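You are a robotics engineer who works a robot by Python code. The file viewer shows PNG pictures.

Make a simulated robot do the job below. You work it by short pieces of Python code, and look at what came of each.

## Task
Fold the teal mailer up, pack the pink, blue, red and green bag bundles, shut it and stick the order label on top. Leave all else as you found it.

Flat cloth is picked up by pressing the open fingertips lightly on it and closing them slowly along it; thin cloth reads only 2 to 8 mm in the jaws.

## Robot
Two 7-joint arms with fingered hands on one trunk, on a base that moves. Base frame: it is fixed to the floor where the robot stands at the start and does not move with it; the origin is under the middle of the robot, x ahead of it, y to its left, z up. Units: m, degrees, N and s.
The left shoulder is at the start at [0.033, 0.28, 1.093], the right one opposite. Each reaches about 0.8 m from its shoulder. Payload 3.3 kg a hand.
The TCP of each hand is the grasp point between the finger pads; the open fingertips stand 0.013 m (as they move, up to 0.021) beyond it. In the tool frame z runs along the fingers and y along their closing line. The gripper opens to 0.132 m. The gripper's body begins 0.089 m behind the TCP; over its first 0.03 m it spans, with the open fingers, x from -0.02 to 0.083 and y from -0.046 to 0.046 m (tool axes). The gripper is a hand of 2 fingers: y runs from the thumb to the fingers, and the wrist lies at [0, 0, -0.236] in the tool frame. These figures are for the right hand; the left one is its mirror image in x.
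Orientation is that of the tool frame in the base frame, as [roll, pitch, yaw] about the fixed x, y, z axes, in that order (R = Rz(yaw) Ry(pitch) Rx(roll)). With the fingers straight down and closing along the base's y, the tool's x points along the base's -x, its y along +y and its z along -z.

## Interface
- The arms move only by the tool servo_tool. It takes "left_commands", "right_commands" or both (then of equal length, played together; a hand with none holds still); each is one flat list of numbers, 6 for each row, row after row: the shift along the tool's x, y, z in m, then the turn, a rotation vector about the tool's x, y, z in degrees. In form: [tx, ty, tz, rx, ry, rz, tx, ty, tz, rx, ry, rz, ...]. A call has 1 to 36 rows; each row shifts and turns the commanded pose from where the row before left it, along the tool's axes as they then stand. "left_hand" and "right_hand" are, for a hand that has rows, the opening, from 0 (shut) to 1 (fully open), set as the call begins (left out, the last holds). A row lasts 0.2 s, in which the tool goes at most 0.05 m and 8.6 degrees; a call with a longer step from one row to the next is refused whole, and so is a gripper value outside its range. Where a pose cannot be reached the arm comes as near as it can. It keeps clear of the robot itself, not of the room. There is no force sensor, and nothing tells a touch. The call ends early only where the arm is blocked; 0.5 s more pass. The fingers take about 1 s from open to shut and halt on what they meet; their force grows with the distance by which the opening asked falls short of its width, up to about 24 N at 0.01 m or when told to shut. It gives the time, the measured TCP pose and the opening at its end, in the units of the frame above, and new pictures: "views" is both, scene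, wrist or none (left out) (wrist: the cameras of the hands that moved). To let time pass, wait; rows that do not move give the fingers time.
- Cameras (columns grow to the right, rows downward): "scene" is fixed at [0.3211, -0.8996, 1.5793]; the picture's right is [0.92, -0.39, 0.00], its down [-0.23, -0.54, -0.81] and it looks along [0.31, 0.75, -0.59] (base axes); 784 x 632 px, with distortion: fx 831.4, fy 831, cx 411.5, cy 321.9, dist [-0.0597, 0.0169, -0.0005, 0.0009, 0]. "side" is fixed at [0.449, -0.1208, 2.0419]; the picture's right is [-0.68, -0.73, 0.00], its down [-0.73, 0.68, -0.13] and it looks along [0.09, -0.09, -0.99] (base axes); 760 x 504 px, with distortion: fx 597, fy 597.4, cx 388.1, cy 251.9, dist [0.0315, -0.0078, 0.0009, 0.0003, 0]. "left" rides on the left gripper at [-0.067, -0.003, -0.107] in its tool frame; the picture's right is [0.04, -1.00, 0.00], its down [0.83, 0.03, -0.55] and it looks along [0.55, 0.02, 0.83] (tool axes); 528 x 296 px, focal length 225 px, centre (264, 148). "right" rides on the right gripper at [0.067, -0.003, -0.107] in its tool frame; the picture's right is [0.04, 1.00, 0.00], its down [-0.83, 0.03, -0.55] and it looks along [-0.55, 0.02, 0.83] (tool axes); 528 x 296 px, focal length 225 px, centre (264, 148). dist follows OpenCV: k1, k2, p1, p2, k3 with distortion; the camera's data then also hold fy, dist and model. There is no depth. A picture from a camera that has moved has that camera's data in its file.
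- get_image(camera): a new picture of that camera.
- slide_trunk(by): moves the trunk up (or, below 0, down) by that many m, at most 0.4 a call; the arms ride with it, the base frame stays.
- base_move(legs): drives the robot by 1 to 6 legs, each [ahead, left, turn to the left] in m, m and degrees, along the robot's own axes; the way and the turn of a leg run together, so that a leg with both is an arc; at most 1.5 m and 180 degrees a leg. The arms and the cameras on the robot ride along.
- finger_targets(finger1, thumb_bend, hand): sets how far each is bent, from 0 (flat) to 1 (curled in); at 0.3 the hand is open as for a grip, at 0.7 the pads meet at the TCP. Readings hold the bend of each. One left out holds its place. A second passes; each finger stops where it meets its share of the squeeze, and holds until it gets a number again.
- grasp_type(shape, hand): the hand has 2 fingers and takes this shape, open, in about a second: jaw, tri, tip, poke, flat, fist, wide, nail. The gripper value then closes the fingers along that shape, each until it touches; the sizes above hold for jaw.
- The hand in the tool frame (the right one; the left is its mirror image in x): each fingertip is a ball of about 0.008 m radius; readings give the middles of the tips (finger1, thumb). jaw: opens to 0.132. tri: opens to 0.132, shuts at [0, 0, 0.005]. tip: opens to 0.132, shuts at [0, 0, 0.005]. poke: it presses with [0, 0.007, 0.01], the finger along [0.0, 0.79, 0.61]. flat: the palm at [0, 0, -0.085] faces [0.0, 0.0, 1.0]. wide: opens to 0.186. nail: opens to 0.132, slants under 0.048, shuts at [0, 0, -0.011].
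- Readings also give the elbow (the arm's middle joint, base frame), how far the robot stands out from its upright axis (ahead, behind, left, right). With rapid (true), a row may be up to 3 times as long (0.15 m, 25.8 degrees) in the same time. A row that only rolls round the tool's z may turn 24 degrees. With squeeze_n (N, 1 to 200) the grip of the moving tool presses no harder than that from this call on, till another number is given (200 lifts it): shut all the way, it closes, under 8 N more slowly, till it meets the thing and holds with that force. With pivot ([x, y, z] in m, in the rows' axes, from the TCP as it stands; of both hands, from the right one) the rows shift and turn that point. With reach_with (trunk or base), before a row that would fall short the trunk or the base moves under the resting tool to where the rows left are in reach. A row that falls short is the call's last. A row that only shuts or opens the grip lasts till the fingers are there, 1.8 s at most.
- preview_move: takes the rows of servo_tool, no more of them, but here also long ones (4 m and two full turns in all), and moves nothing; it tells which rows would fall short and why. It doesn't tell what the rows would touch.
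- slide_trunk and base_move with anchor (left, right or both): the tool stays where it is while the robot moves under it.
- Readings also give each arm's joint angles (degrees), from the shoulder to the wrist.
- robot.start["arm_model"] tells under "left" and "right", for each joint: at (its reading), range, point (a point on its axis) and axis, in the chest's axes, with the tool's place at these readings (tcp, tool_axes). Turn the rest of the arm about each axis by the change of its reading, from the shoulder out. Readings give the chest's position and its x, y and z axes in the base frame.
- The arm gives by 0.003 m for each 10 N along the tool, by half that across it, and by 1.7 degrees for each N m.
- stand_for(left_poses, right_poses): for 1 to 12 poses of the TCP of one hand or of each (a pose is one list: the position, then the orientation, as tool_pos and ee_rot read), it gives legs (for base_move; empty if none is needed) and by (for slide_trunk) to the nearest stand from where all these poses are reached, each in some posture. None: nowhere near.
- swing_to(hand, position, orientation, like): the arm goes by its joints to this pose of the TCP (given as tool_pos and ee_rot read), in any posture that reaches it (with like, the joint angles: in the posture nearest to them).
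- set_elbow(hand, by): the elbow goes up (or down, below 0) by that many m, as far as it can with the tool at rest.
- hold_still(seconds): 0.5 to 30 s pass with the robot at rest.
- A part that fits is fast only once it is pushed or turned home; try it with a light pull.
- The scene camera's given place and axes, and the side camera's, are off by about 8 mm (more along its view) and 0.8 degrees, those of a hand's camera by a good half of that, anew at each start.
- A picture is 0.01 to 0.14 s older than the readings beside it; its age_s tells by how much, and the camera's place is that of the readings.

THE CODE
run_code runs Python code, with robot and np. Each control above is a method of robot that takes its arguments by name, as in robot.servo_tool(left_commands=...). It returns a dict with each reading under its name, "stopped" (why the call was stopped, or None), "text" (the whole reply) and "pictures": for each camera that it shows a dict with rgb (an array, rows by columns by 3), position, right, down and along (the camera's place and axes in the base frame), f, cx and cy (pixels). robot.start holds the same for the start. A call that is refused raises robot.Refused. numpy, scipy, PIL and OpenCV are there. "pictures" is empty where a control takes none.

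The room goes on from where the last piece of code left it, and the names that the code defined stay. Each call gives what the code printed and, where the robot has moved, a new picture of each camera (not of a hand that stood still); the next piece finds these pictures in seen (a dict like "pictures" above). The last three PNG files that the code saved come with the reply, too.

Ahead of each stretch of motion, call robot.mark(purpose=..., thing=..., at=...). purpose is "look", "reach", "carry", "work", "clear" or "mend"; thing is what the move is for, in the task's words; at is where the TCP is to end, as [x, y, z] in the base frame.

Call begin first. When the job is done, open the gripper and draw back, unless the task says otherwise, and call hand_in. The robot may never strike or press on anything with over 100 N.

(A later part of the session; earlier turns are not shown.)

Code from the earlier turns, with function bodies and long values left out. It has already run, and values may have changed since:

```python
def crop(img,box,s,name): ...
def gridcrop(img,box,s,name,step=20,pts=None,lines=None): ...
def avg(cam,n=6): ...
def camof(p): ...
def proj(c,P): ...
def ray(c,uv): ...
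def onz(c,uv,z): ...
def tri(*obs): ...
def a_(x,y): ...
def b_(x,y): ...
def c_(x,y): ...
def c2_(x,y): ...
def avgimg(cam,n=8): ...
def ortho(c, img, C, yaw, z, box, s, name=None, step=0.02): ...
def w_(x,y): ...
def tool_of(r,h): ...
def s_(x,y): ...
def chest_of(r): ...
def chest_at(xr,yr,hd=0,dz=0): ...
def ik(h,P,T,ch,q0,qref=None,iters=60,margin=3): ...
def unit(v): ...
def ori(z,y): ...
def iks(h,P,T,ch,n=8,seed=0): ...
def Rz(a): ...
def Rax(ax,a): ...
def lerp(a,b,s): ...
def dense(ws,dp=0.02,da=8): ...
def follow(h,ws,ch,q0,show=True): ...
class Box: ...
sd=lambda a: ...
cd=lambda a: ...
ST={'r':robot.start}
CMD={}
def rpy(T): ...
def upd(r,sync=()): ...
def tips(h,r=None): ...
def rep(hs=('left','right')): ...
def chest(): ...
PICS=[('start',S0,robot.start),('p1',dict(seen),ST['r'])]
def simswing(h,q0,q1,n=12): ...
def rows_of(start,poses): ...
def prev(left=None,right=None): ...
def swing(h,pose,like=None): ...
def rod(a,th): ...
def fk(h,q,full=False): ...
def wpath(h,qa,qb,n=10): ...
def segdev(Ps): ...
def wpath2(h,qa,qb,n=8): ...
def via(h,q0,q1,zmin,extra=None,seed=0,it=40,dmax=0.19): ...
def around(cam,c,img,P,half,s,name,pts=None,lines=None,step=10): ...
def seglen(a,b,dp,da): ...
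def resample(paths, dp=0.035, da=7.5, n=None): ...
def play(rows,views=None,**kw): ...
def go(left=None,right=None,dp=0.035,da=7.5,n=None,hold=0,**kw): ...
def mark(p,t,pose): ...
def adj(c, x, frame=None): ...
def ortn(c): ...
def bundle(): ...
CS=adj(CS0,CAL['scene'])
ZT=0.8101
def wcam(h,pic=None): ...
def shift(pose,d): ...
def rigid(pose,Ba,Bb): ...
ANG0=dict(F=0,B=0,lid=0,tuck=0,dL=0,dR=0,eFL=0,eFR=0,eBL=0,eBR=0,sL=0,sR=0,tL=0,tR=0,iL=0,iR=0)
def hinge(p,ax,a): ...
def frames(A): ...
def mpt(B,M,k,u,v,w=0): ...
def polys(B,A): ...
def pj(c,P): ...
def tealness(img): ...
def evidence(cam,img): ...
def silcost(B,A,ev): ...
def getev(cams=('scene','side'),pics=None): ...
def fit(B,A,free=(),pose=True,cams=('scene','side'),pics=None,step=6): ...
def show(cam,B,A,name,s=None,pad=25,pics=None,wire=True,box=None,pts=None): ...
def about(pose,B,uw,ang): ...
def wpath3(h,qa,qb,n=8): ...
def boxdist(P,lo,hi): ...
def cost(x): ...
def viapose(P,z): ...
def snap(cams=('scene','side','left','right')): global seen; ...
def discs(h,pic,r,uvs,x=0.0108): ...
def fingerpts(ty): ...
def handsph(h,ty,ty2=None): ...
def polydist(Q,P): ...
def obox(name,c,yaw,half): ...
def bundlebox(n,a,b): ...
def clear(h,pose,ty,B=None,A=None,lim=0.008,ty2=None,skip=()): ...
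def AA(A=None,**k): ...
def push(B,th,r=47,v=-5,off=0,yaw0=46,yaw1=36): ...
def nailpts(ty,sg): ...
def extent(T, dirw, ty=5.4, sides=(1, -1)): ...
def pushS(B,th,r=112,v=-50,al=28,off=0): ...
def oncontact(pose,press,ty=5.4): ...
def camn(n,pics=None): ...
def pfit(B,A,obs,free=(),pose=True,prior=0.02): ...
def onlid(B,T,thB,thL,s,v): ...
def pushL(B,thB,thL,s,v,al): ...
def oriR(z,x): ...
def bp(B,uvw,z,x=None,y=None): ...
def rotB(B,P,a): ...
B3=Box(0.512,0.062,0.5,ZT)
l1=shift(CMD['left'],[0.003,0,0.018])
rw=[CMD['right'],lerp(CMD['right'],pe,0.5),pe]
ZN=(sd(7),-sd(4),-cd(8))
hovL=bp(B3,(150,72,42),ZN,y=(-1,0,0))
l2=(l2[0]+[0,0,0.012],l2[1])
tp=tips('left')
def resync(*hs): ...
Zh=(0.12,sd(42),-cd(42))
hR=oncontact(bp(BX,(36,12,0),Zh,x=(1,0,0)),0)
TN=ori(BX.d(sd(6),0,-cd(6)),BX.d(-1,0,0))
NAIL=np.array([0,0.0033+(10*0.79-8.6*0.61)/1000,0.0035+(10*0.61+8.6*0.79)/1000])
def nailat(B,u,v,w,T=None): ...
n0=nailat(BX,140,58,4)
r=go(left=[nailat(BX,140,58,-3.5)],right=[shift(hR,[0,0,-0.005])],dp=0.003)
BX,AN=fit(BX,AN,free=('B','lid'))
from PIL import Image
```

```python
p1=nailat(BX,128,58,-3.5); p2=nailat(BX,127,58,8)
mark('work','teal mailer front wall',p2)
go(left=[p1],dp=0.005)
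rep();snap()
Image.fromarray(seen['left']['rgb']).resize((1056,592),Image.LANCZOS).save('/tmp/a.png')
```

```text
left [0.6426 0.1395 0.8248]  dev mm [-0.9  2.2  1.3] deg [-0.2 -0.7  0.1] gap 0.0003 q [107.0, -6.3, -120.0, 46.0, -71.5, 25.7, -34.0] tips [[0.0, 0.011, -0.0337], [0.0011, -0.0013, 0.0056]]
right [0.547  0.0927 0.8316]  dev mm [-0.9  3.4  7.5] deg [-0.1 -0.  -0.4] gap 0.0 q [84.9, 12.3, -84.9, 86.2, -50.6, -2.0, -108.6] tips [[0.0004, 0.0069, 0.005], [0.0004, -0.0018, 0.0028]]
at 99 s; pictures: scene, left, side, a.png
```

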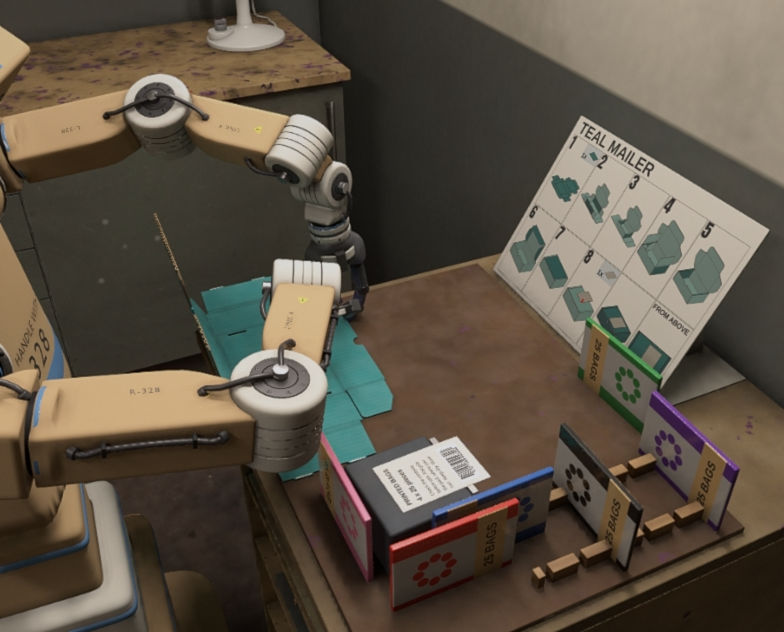

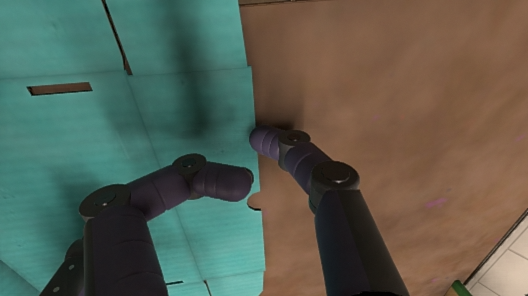

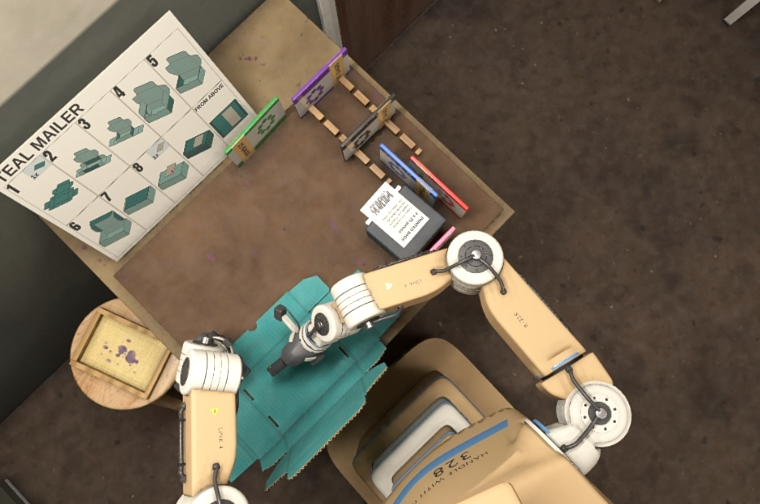

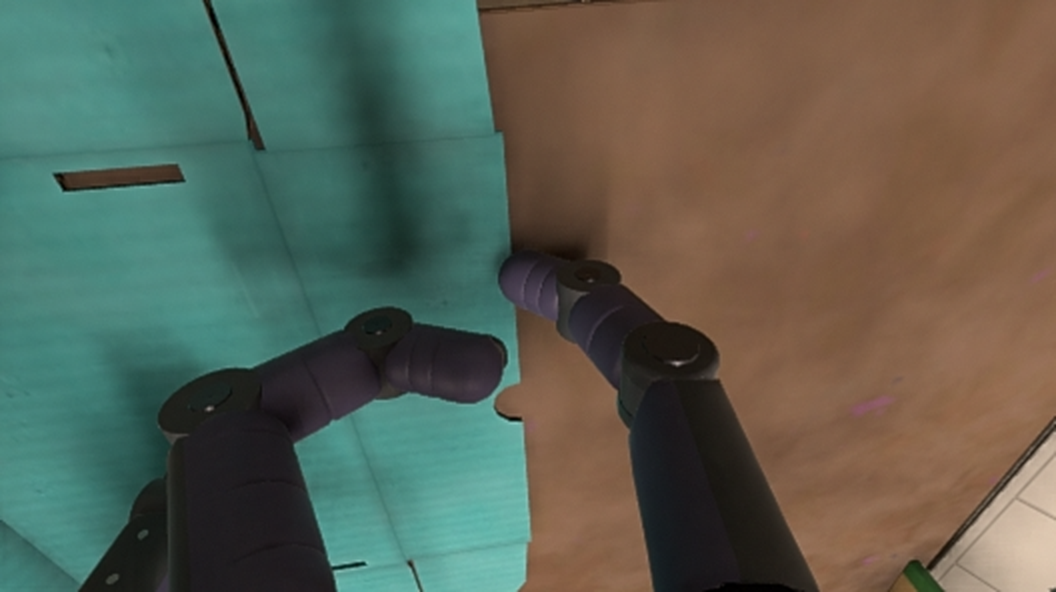

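```python
go(left=[nailat(BX,124.5,58,-3),nailat(BX,123,58,4),nailat(BX,121.5,58,14)],dp=0.005)
rep();snap()
Image.fromarray(seen['left']['rgb']).resize((1056,592),Image.LANCZOS).save('/tmp/a.png')
gridcrop(seen['scene']['rgb'],(290,250,420,430),6,'/tmp/b.png')
```

```text
left [0.6368 0.1399 0.842 ]  dev mm [-0.2  2.8  1. ] deg [-0.2 -0.7  0.2] gap 0.0003 q [109.2, -4.4, -117.5, 50.2, -73.3, 24.4, -32.5] tips [[0.0, 0.011, -0.0337], [0.0001, -0.0035, 0.0056]]
right [0.5464 0.0917 0.8309]  dev mm [-1.5  2.4  6.8] deg [-0.1  0.1 -0.4] gap 0.0 q [84.9, 12.4, -84.9, 86.6, -50.7, -2.2, -108.2] tips [[0.0004, 0.0069, 0.005], [0.0004, -0.0018, 0.0028]]
at 101 s; pictures: scene, left, side, a.png, b.png
```

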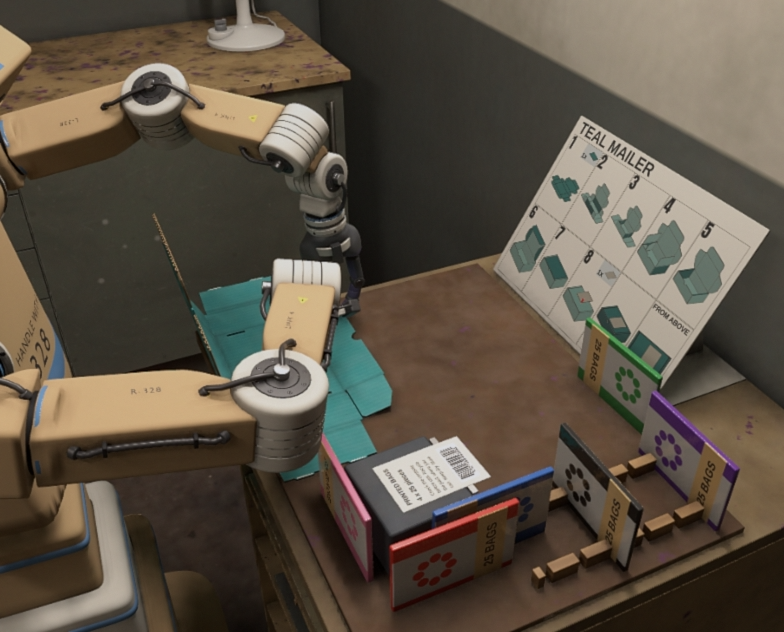

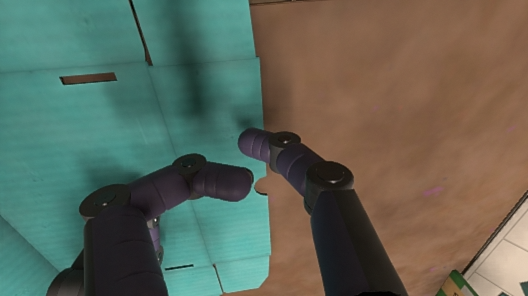

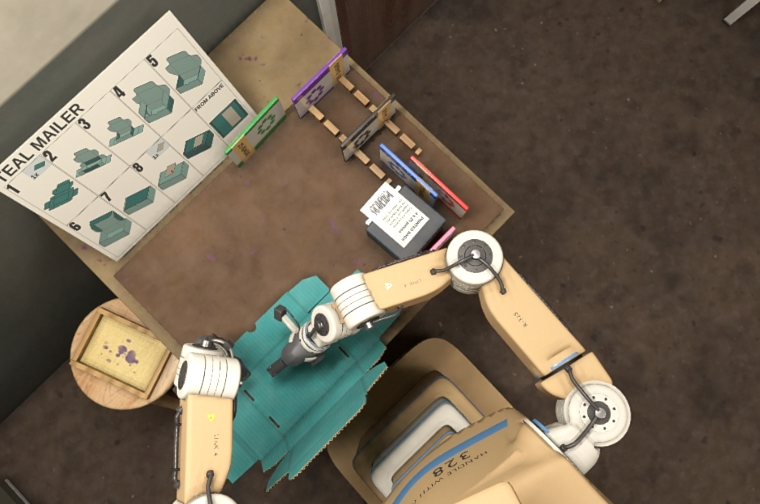

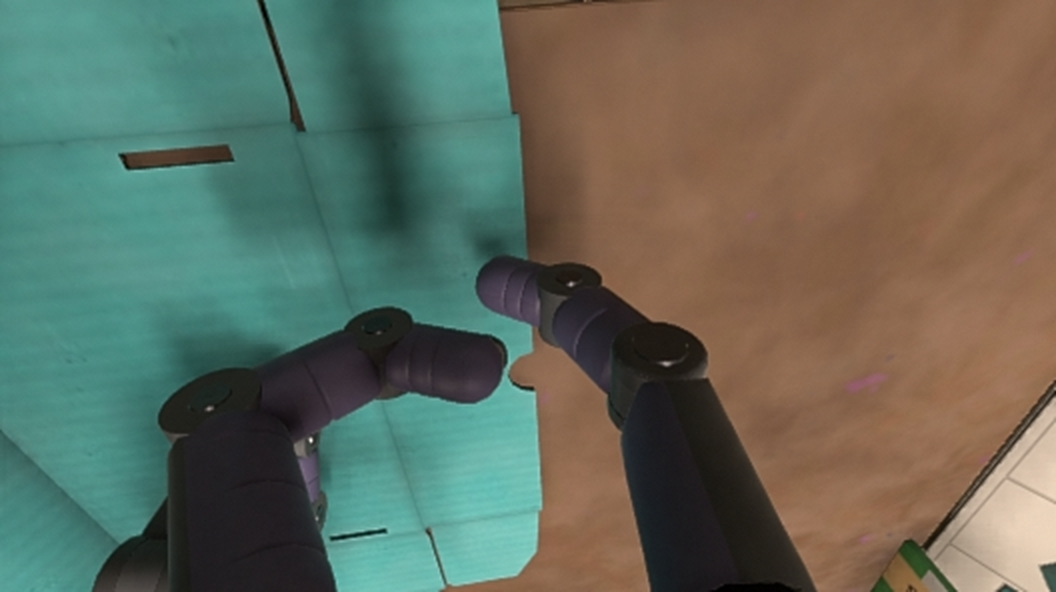

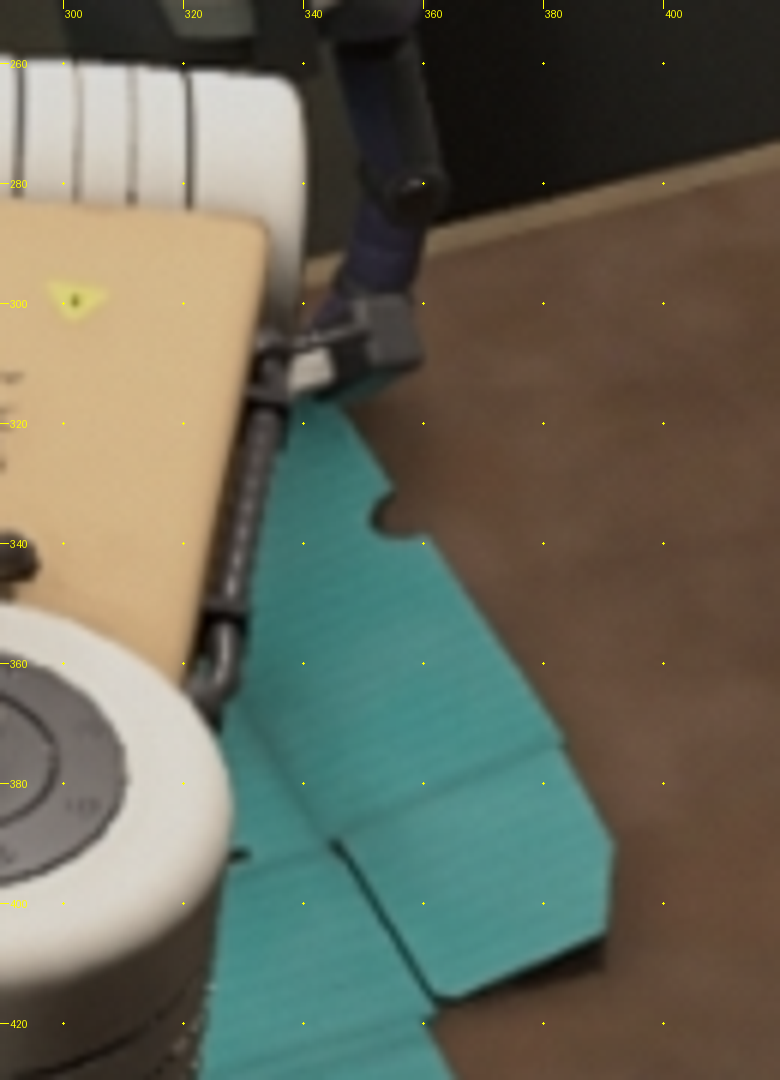

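```python
A0=AA(AN,B=62,lid=19)
print(AN)
Bf,Af=fit(BX,A0,free=('F',))
show('scene',Bf,Af,'/tmp/a.png',box=(290,280,420,450))
show('left',Bf,Af,'/tmp/b.png',pts=tips('left'))
print([BX.loc(t).round(1) for t in tips('left')])
print({k:v for k,v in ST['r'].items() if 'bend' in k or 'finger' in k or 'thumb' in k})
print(ST['r']['text'])
```

```text
{'F': 0, 'B': np.float64(61.75), 'lid': np.float64(19.125), 'tuck': 0, 'dL': 0, 'dR': 0, 'eFL': 0, 'eFR': 0, 'eBL': 0, 'eBR': 0, 'sL': 0, 'sR': 0, 'tL': 0, 'tR': 0, 'iL': 0, 'iR': 0}
box [0.5115 0.0761] 2.05 {'F': 10.1}
[array([110.7,  60.9,  64.1]), array([129.7,  60.7,  26.7])]
{'left_finger_gap': 0.0003, 'left_bend': [0.81, 0.33], 'left_fingertips': [[0.0, 0.011, -0.0337], [0.0001, -0.0035, 0.0056]], 'right_finger_gap': 0.0, 'right_bend': [0.7, 0.7], 'right_fingertips': [[0.0004, 0.0069, 0.005], [0.0004, -0.0018, 0.0028]]}
clock: 100.6
left_tool_pos: [0.6368, 0.1399, 0.842]
left_ee_rot: [-173.3, -0.2, -88.5]
left_finger_gap: 0.0003
left_shape: poke
left_bend: [0.81, 0.33]
left_fingertips: [[0.0, 0.011, -0.0337], [0.0001, -0.0035, 0.0056]]
left_joint angles: [109.2, -4.4, -117.5, 50.2, -73.3, 24.4, -32.5]
left_elbow: [0.4202, 0.2551, 1.1613]
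right_tool_pos: [0.5464, 0.0917, 0.8309]
right_ee_rot: [-137.9, -5.0, -3.7]
right_finger_gap: 0.0
right_shape: jaw
right_bend: [0.7, 0.7]
right_fingertips: [[0.0004, 0.0069, 0.005], [0.0004, -0.0018, 0.0028]]
right_joint angles: [84.9, 12.4, -84.9, 86.6, -50.7, -2.2, -108.2]
right_elbow: [0.4279, -0.2945, 1.0519]
left joints allow a turn about the tool's z of: [160.0, -210.0]
trunk travel left (down, up): [-0.376, 0.385]
robot x, y, heading: [0.1025, 0.0175, -0.3]
stands out: [0.569, 0.302, 0.338, 0.375]
chest position: [0.1254, 0.0185, 1.0956]
chest axes: [[0.9978, 0.0026, -0.0667], [-0.0026, 1.0, 0.0004], [0.0667, -0.0002, 0.9978]]
at 101 s; pictures: a.png, b.png
```

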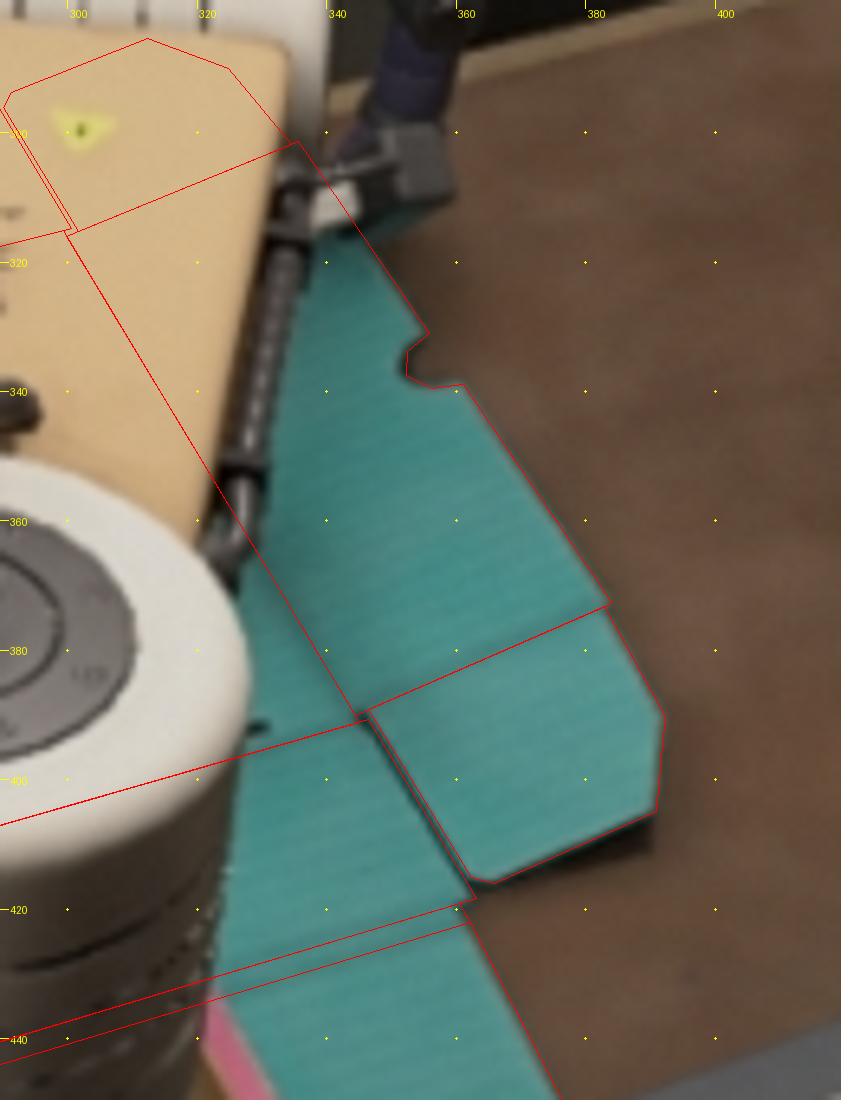

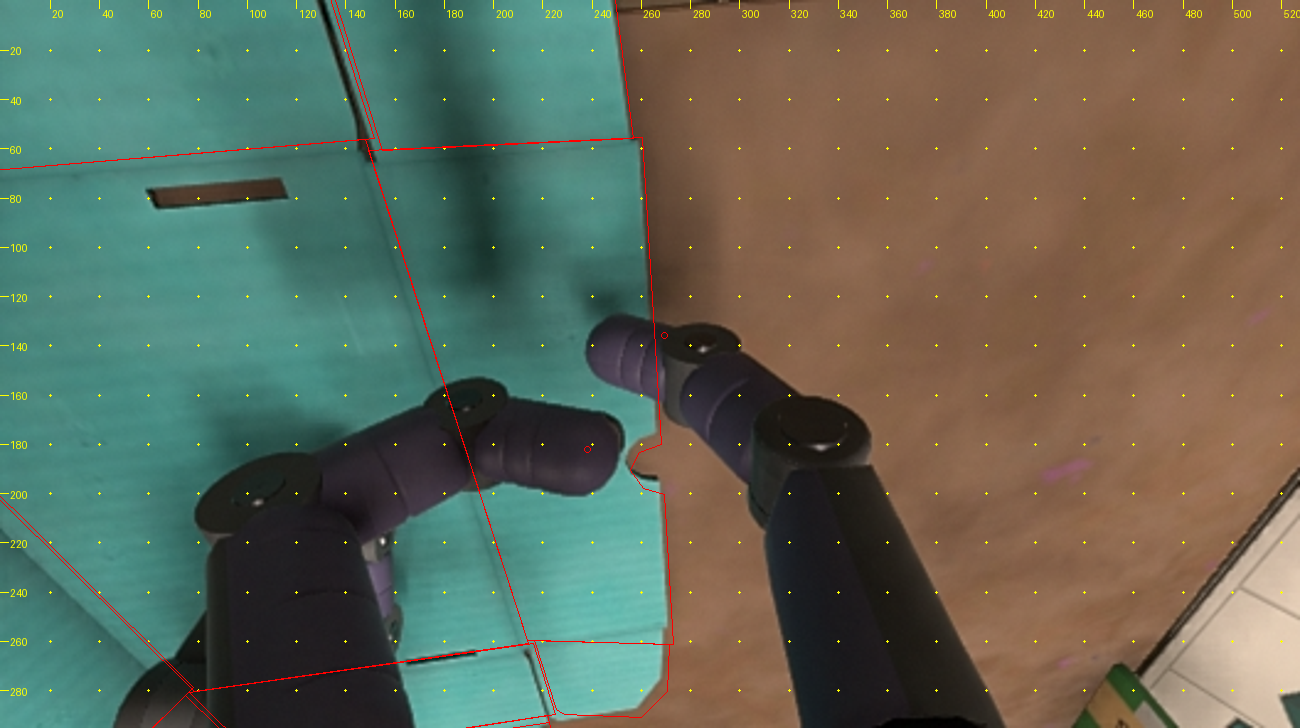

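```python
r=robot.get_image(camera='left')
print(r['text'])
Image.fromarray(r['pictures']['left']['rgb']).resize((1056,592),Image.LANCZOS).save('/tmp/a.png')
r=upd(robot.hold_still(seconds=0.5));rep();snap()
show('left',Bf,Af,'/tmp/b.png',pts=tips('left'))
Bf,Af=fit(BX,A0,free=('F',))
```

```text
taken
left [0.6327 0.1386 0.8405]  dev mm [-4.3  1.5 -0.5] deg [ 0.  -0.3  0.1] gap 0.0003 q [109.2, -4.6, -117.6, 50.1, -73.6, 24.9, -32.7] tips [[0.0, 0.011, -0.0337], [0.0003, 0.0013, 0.0039]]
right [0.5465 0.0917 0.8309]  dev mm [-1.4  2.4  6.8] deg [-0.1 -0.  -0.4] gap 0.0 q [84.9, 12.3, -84.9, 86.3, -50.6, -2.0, -108.5] tips [[0.0004, 0.0069, 0.005], [0.0004, -0.0018, 0.0028]]
box [0.5111 0.0765] 2.05 {'F': 1.1}
at 101 s; pictures: scene, side, a.png, b.png
```

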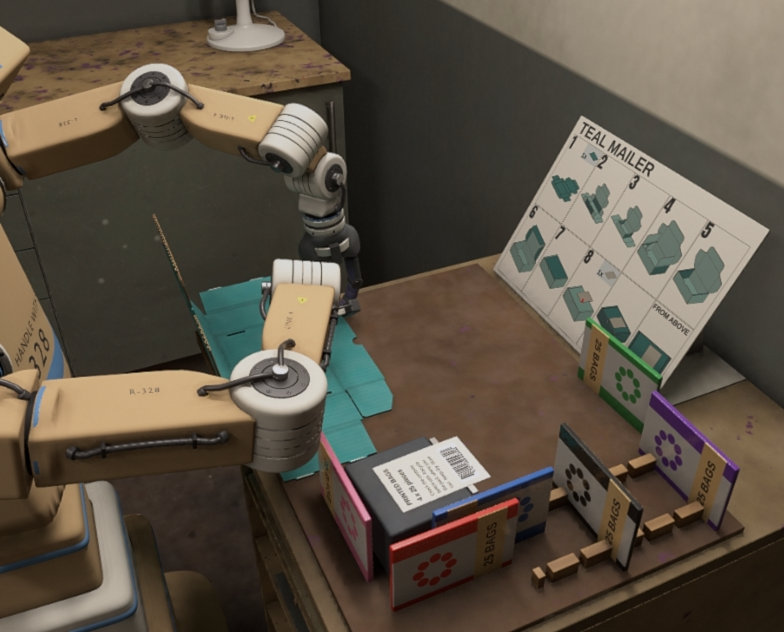

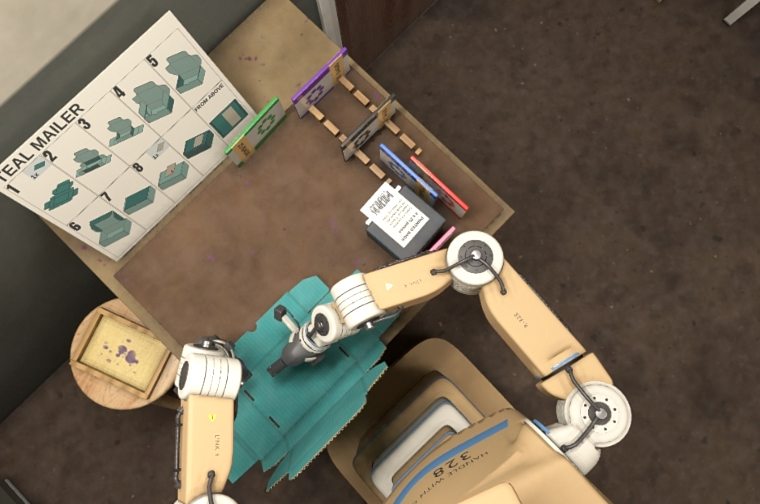

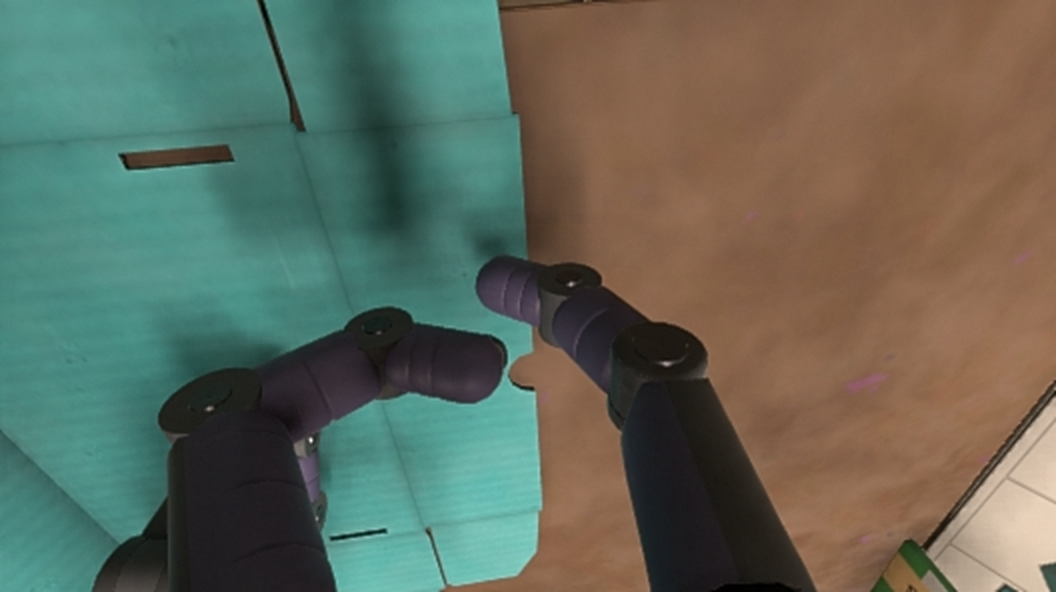

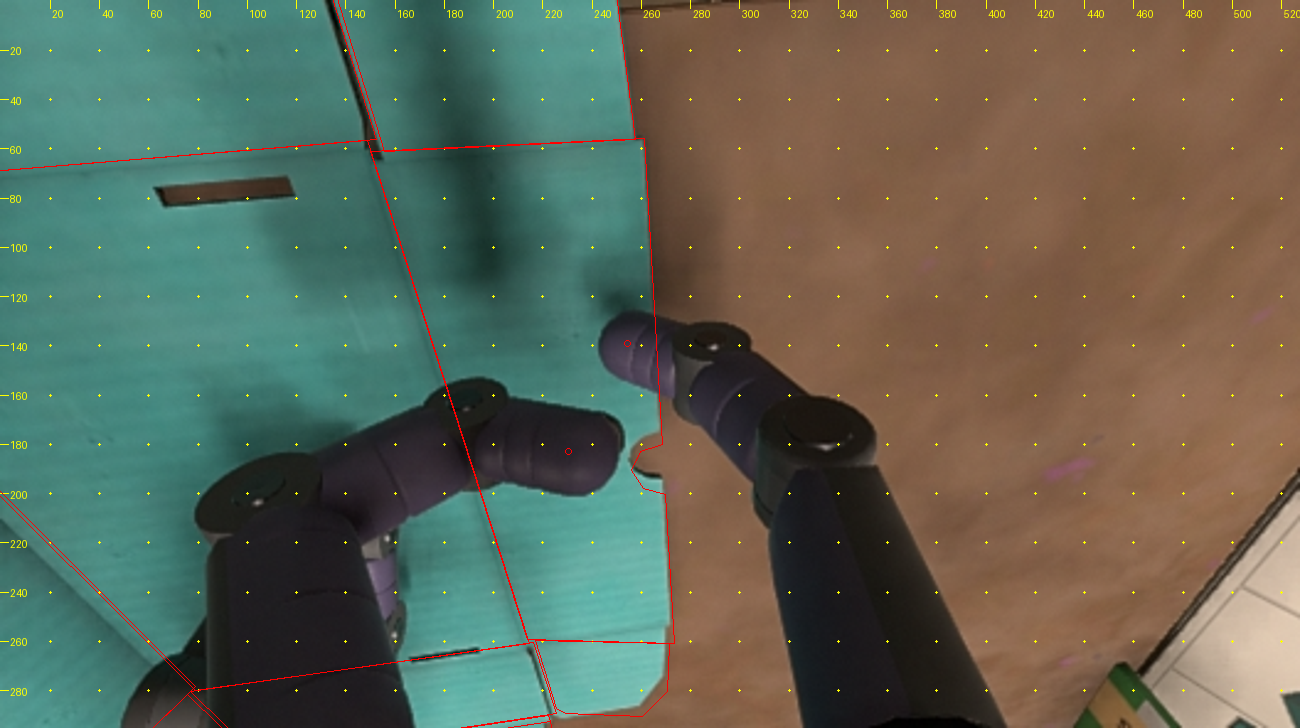

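```python
old=np.array(Image.open('/tmp/scene.png'))
a=Image.fromarray(old).crop((335,360,400,430)).resize((650,700),Image.BICUBIC)
b=Image.fromarray(seen['scene']['rgb']).crop((335,360,400,430)).resize((650,700),Image.BICUBIC)
im=Image.new('RGB',(1300,700));im.paste(a,(0,0));im.paste(b,(650,0));im.save('/tmp/a.png')
Image.fromarray(seen['left']['rgb']).crop((120,0,360,296)).resize((960,1184),Image.BICUBIC).save('/tmp/b.png')
BX=Bf
for p in [(0.60,0.204,0.8083),(0.65,0.207,0.8083),(0.65,0.233,0.8)]: print(BX.loc(np.array(p)))
print(polys(Box(0,0,0,0),AA(ANG0))['eFL']*1000)
```

```text
[ 93.429  124.2374  -1.8   ]
[143.5043 125.4469  -1.8   ]
[144.4343 151.4303 -10.1   ]
[[ 72.3 100.5   0. ]
 [ 72.3 161.    0. ]
 [ 76.  165.5   0. ]
 [114.  165.5   0. ]
 [127.5 140.    0. ]
 [130.  100.5   0. ]]
at 101 s; pictures: a.png, b.png
```

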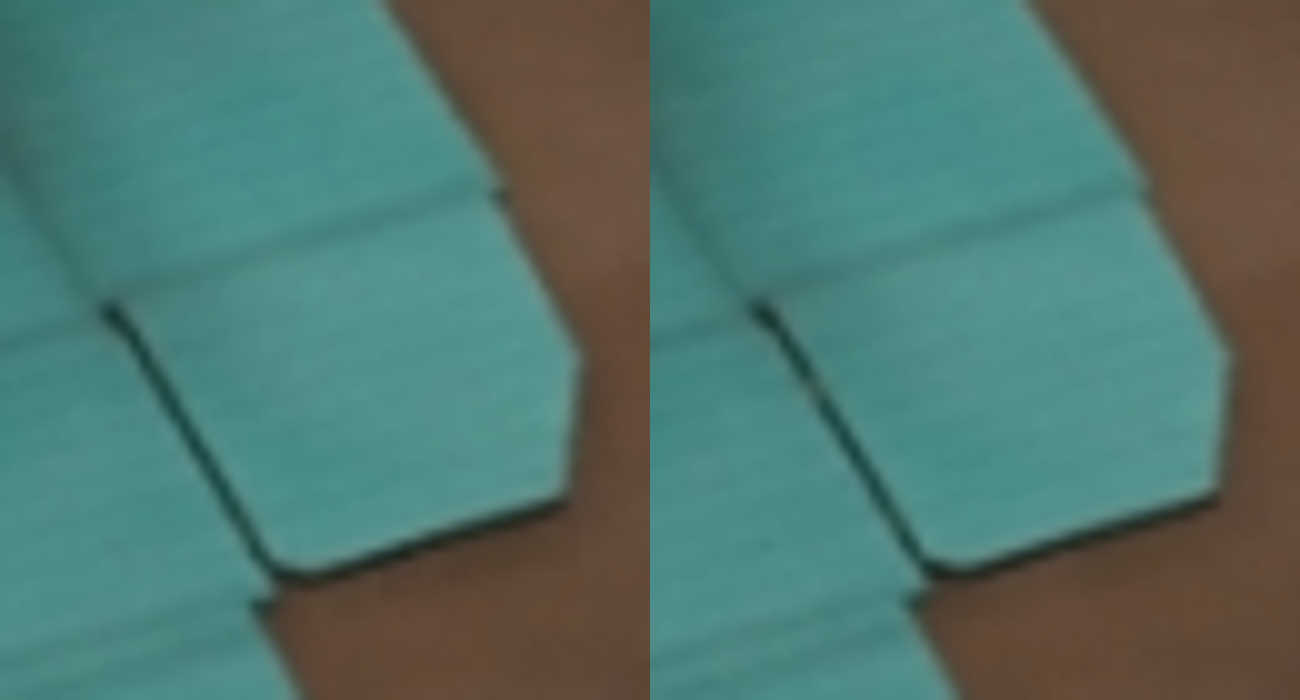

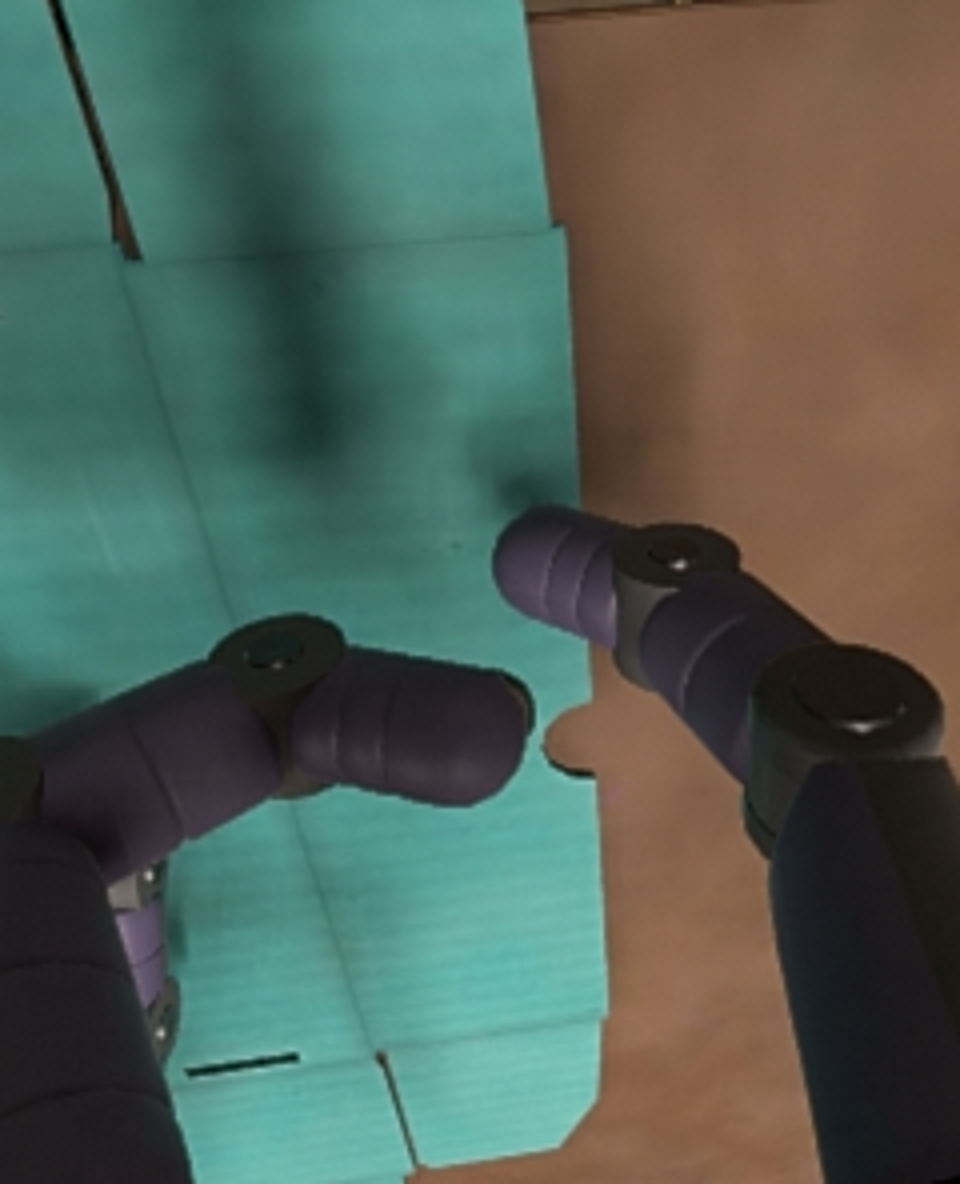

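```python
resync('left')
TB=np.array([0.0003,0.0013,0.0039])
TNl=CMD['left'][1].copy()
def hookat(B,u,v,w,T=None): T=TNl if T is None else T;return (B.p(u,v,w)-T@TB,T)
print(BX.loc(tips('left')[1]), BX.loc(tips('right')[0]),BX.loc(tips('right')[1]))
A0=AA(AN,B=62,lid=19)
R0=CMD['right']
def Rrot(deg): return Rax(BX.d(0,1,0),deg)@R0[1]
for dg in (0,8,14):
    T=Rrot(dg); p=oncontact((BX.p(-59,12,0),T),0.004)
    print(dg,T[:,2].round(2),p[0].round(4),clear('right',p,5.4,BX,A0,0.02))
print(oncontact((R0[0],R0[1]),0)[0],R0[0])
LP=[hookat(BX,133,130,26),hookat(BX,133,164,14),hookat(BX,129,164,-13),hookat(BX,114,163.5,-15)]
prev(left=LP+[hookat(BX,111,163,14),hookat(BX,123,140,15),hookat(BX,126,100,15),hookat(BX,125,60,15)])
for p in [(0.62,0.2315,0.8),(0.6,0.23,0.8)]: print(pj(wcam('left',seen['left']),np.array([p])))
```

```text
[122.901   57.4194  26.3809] [36.9027 12.0503 12.5327] [36.7414 17.072  19.9682]
0 [ 0.1   0.67 -0.74] [0.4517 0.0864 0.8251] ['base/ftip -1', 'B/fmid 3', 'lid/brk -11', 'tuck/wrist 9', 'dR/wrist -19', 'eBR/palm 19', 'table/ftip 9', 'mat/ftip 1']
8 [ 0.    0.66 -0.75] [0.4517 0.0864 0.825 ] ['base/ftip -1', 'B/ftip 3', 'lid/brk 2', 'dR/wrist 2', 'table/ftip 9', 'mat/ftip 1']
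14 [-0.08  0.66 -0.75] [0.4517 0.0864 0.8255] ['base/ftip -0', 'B/ftip 3', 'lid/brk 12', 'dR/wrist 19', 'table/ftip 10', 'mat/ftip 1']
[0.5479 0.0893 0.8291] [0.5479 0.0893 0.8241]
every row is in reach
left fingertips at the last pose, as now bent (base frame): [[0.622, 0.141, 0.86], [0.636, 0.141, 0.825]]
[[215.8935 -59.7288]]
[[174.7644 -55.4855]]
at 101 s; pictures: scene, side
```

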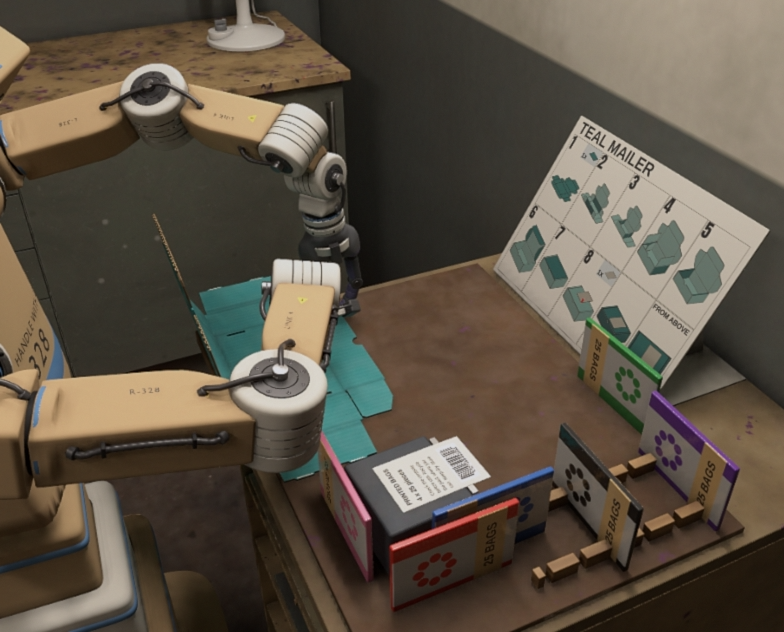

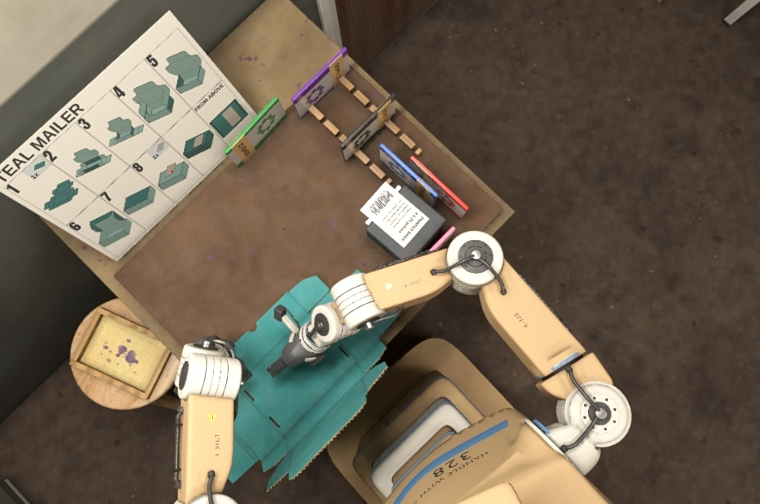

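```python
TRa=Rrot(14)
RA=oncontact((BX.p(-58,12,0),TRa),0.003)
mark('mend','teal mailer front wall',LP[1])
go(left=[LP[0],LP[1]],right=[shift(R0,[0,0,0.012]),shift(RA,[0.004,0,0.012]),RA],dp=0.025)
rep();snap()
Bf,Af=fit(BX,A0,free=('B','lid'))
show('left',Bf,Af,'/tmp/a.png',pts=np.array([tips('left')[1],[0.62,0.2315,0.8],[0.65,0.233,0.8],[0.62,0.205,0.8083]]))
print(Bf.loc(tips('left')[1]))
```

```text
left [0.6419 0.2459 0.8283]  dev mm [2.9 0.4 0.2] deg [0. 0. 0.] gap 0.0003 q [109.3, 12.9, -117.6, 61.5, -71.5, 19.9, -39.1] tips [[0.0, 0.011, -0.0337], [-0.0002, -0.0003, 0.0052]]
right [0.4561 0.0878 0.839 ]  dev mm [-0.6  1.4  0.5] deg [ 0.1 -0.4 -0.3] gap 0.0 q [82.9, 14.8, -80.7, 100.6, -57.5, -0.1, -90.9] tips [[-0.0007, 0.0084, 0.0054], [0.0004, -0.0018, 0.0028]]
box [0.5118 0.078 ] 2.05 {'B': 62.0, 'lid': 18.6}
[136.8688 163.3297  13.0643]
at 104 s; pictures: scene, right, left, side, a.png
```

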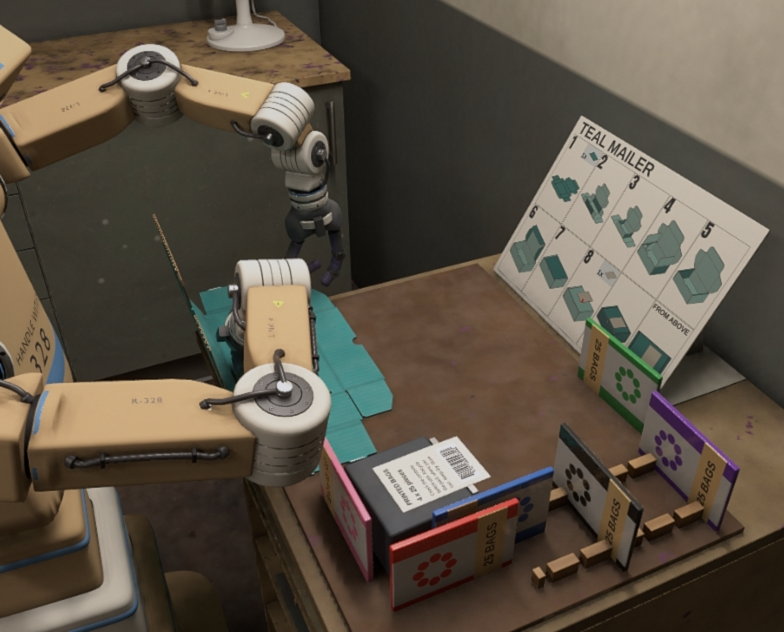

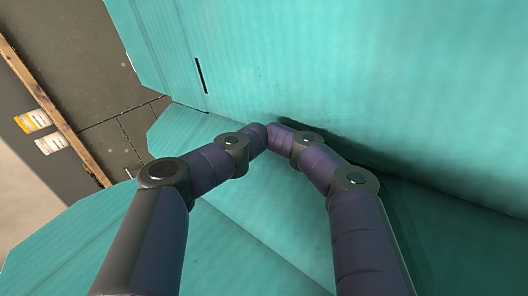

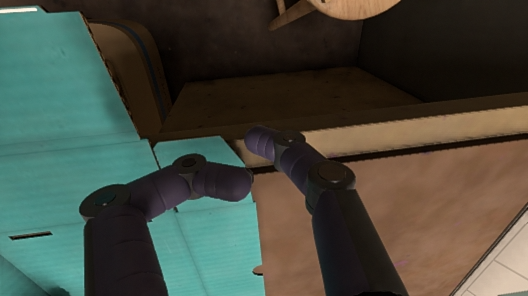

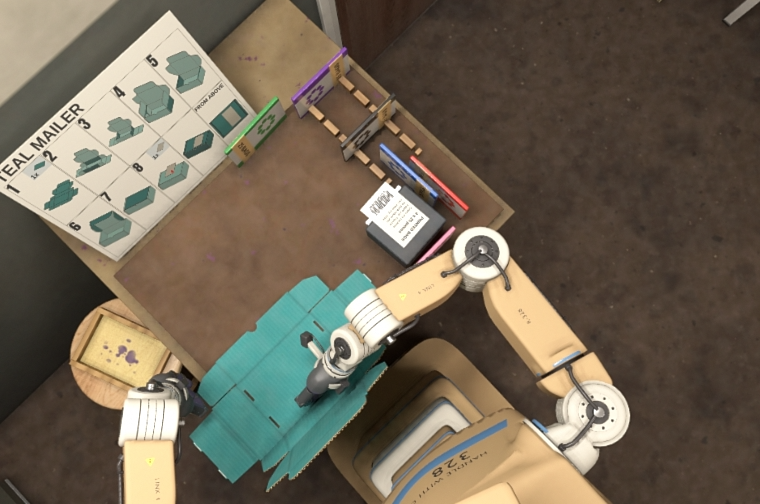

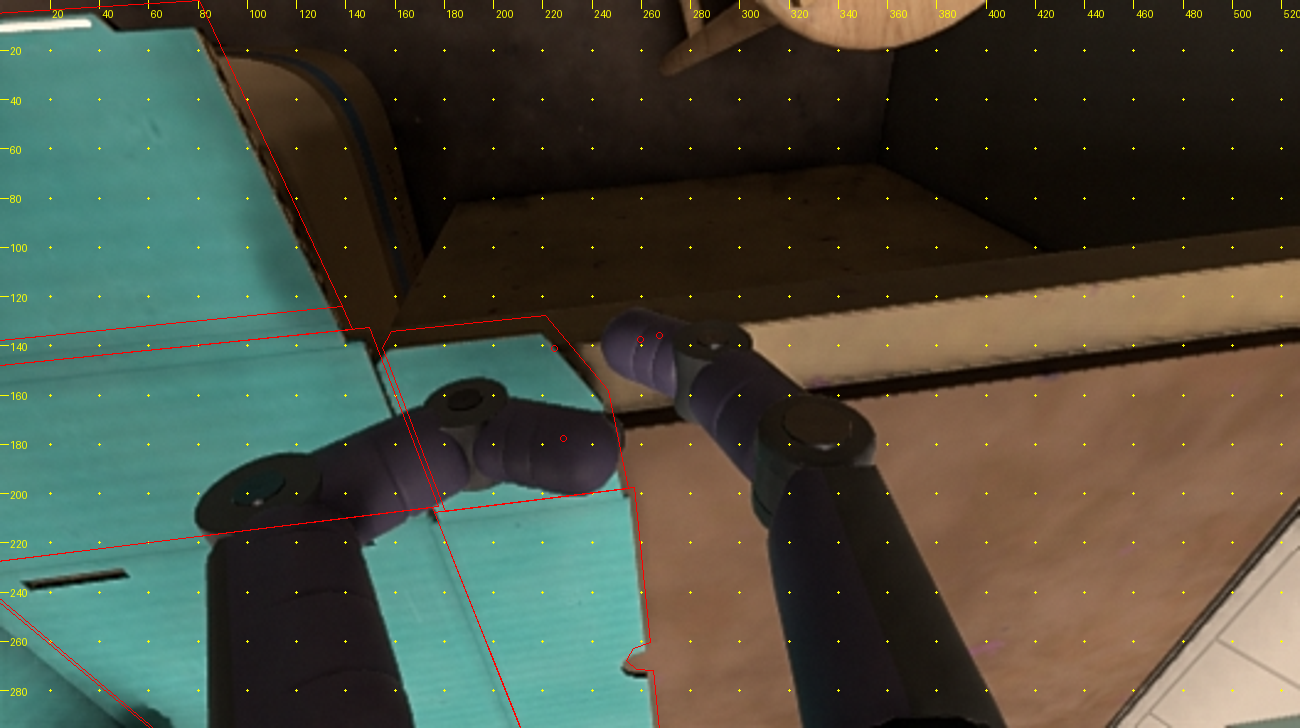

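```python
BX=Box(0.5112,0.0755,2.05,BX.c[2])
Lb=[hookat(BX,127,164,-12),hookat(BX,116,163.5,-14),hookat(BX,108,163,-11),hookat(BX,107,162,3),hookat(BX,108,156,14)]
mark('work','teal mailer front wall',Lb[-1])
go(left=Lb,right=[RA]*5,dp=0.012)
rep();snap()
print(BX.loc(tips('left')[1]))
gridcrop(seen['scene']['rgb'],(180,220,420,430),5,'/tmp/b.png')
Image.fromarray(seen['left']['rgb']).resize((1056,592),Image.LANCZOS).save('/tmp/a.png')
```

```text
left [0.617  0.2364 0.8279]  dev mm [ 2.6  0.8 -0.2] deg [-0.1 -0.   0. ] gap 0.0003 q [109.7, 16.7, -113.6, 72.5, -72.7, 14.9, -32.6] tips [[0.0, 0.011, -0.0337], [-0.0002, -0.0003, 0.0052]]
right [0.4523 0.0895 0.8322]  dev mm [-0.4  3.1  5.7] deg [ 0.1 -0.1 -0.3] gap 0.0 q [81.9, 14.9, -81.2, 100.7, -56.9, -0.7, -91.4] tips [[-0.0004, 0.0071, 0.0049], [0.0004, -0.0018, 0.0028]]
[112.3589 157.1936  12.664 ]
at 106 s; pictures: scene, right, left, side, b.png, a.png
```

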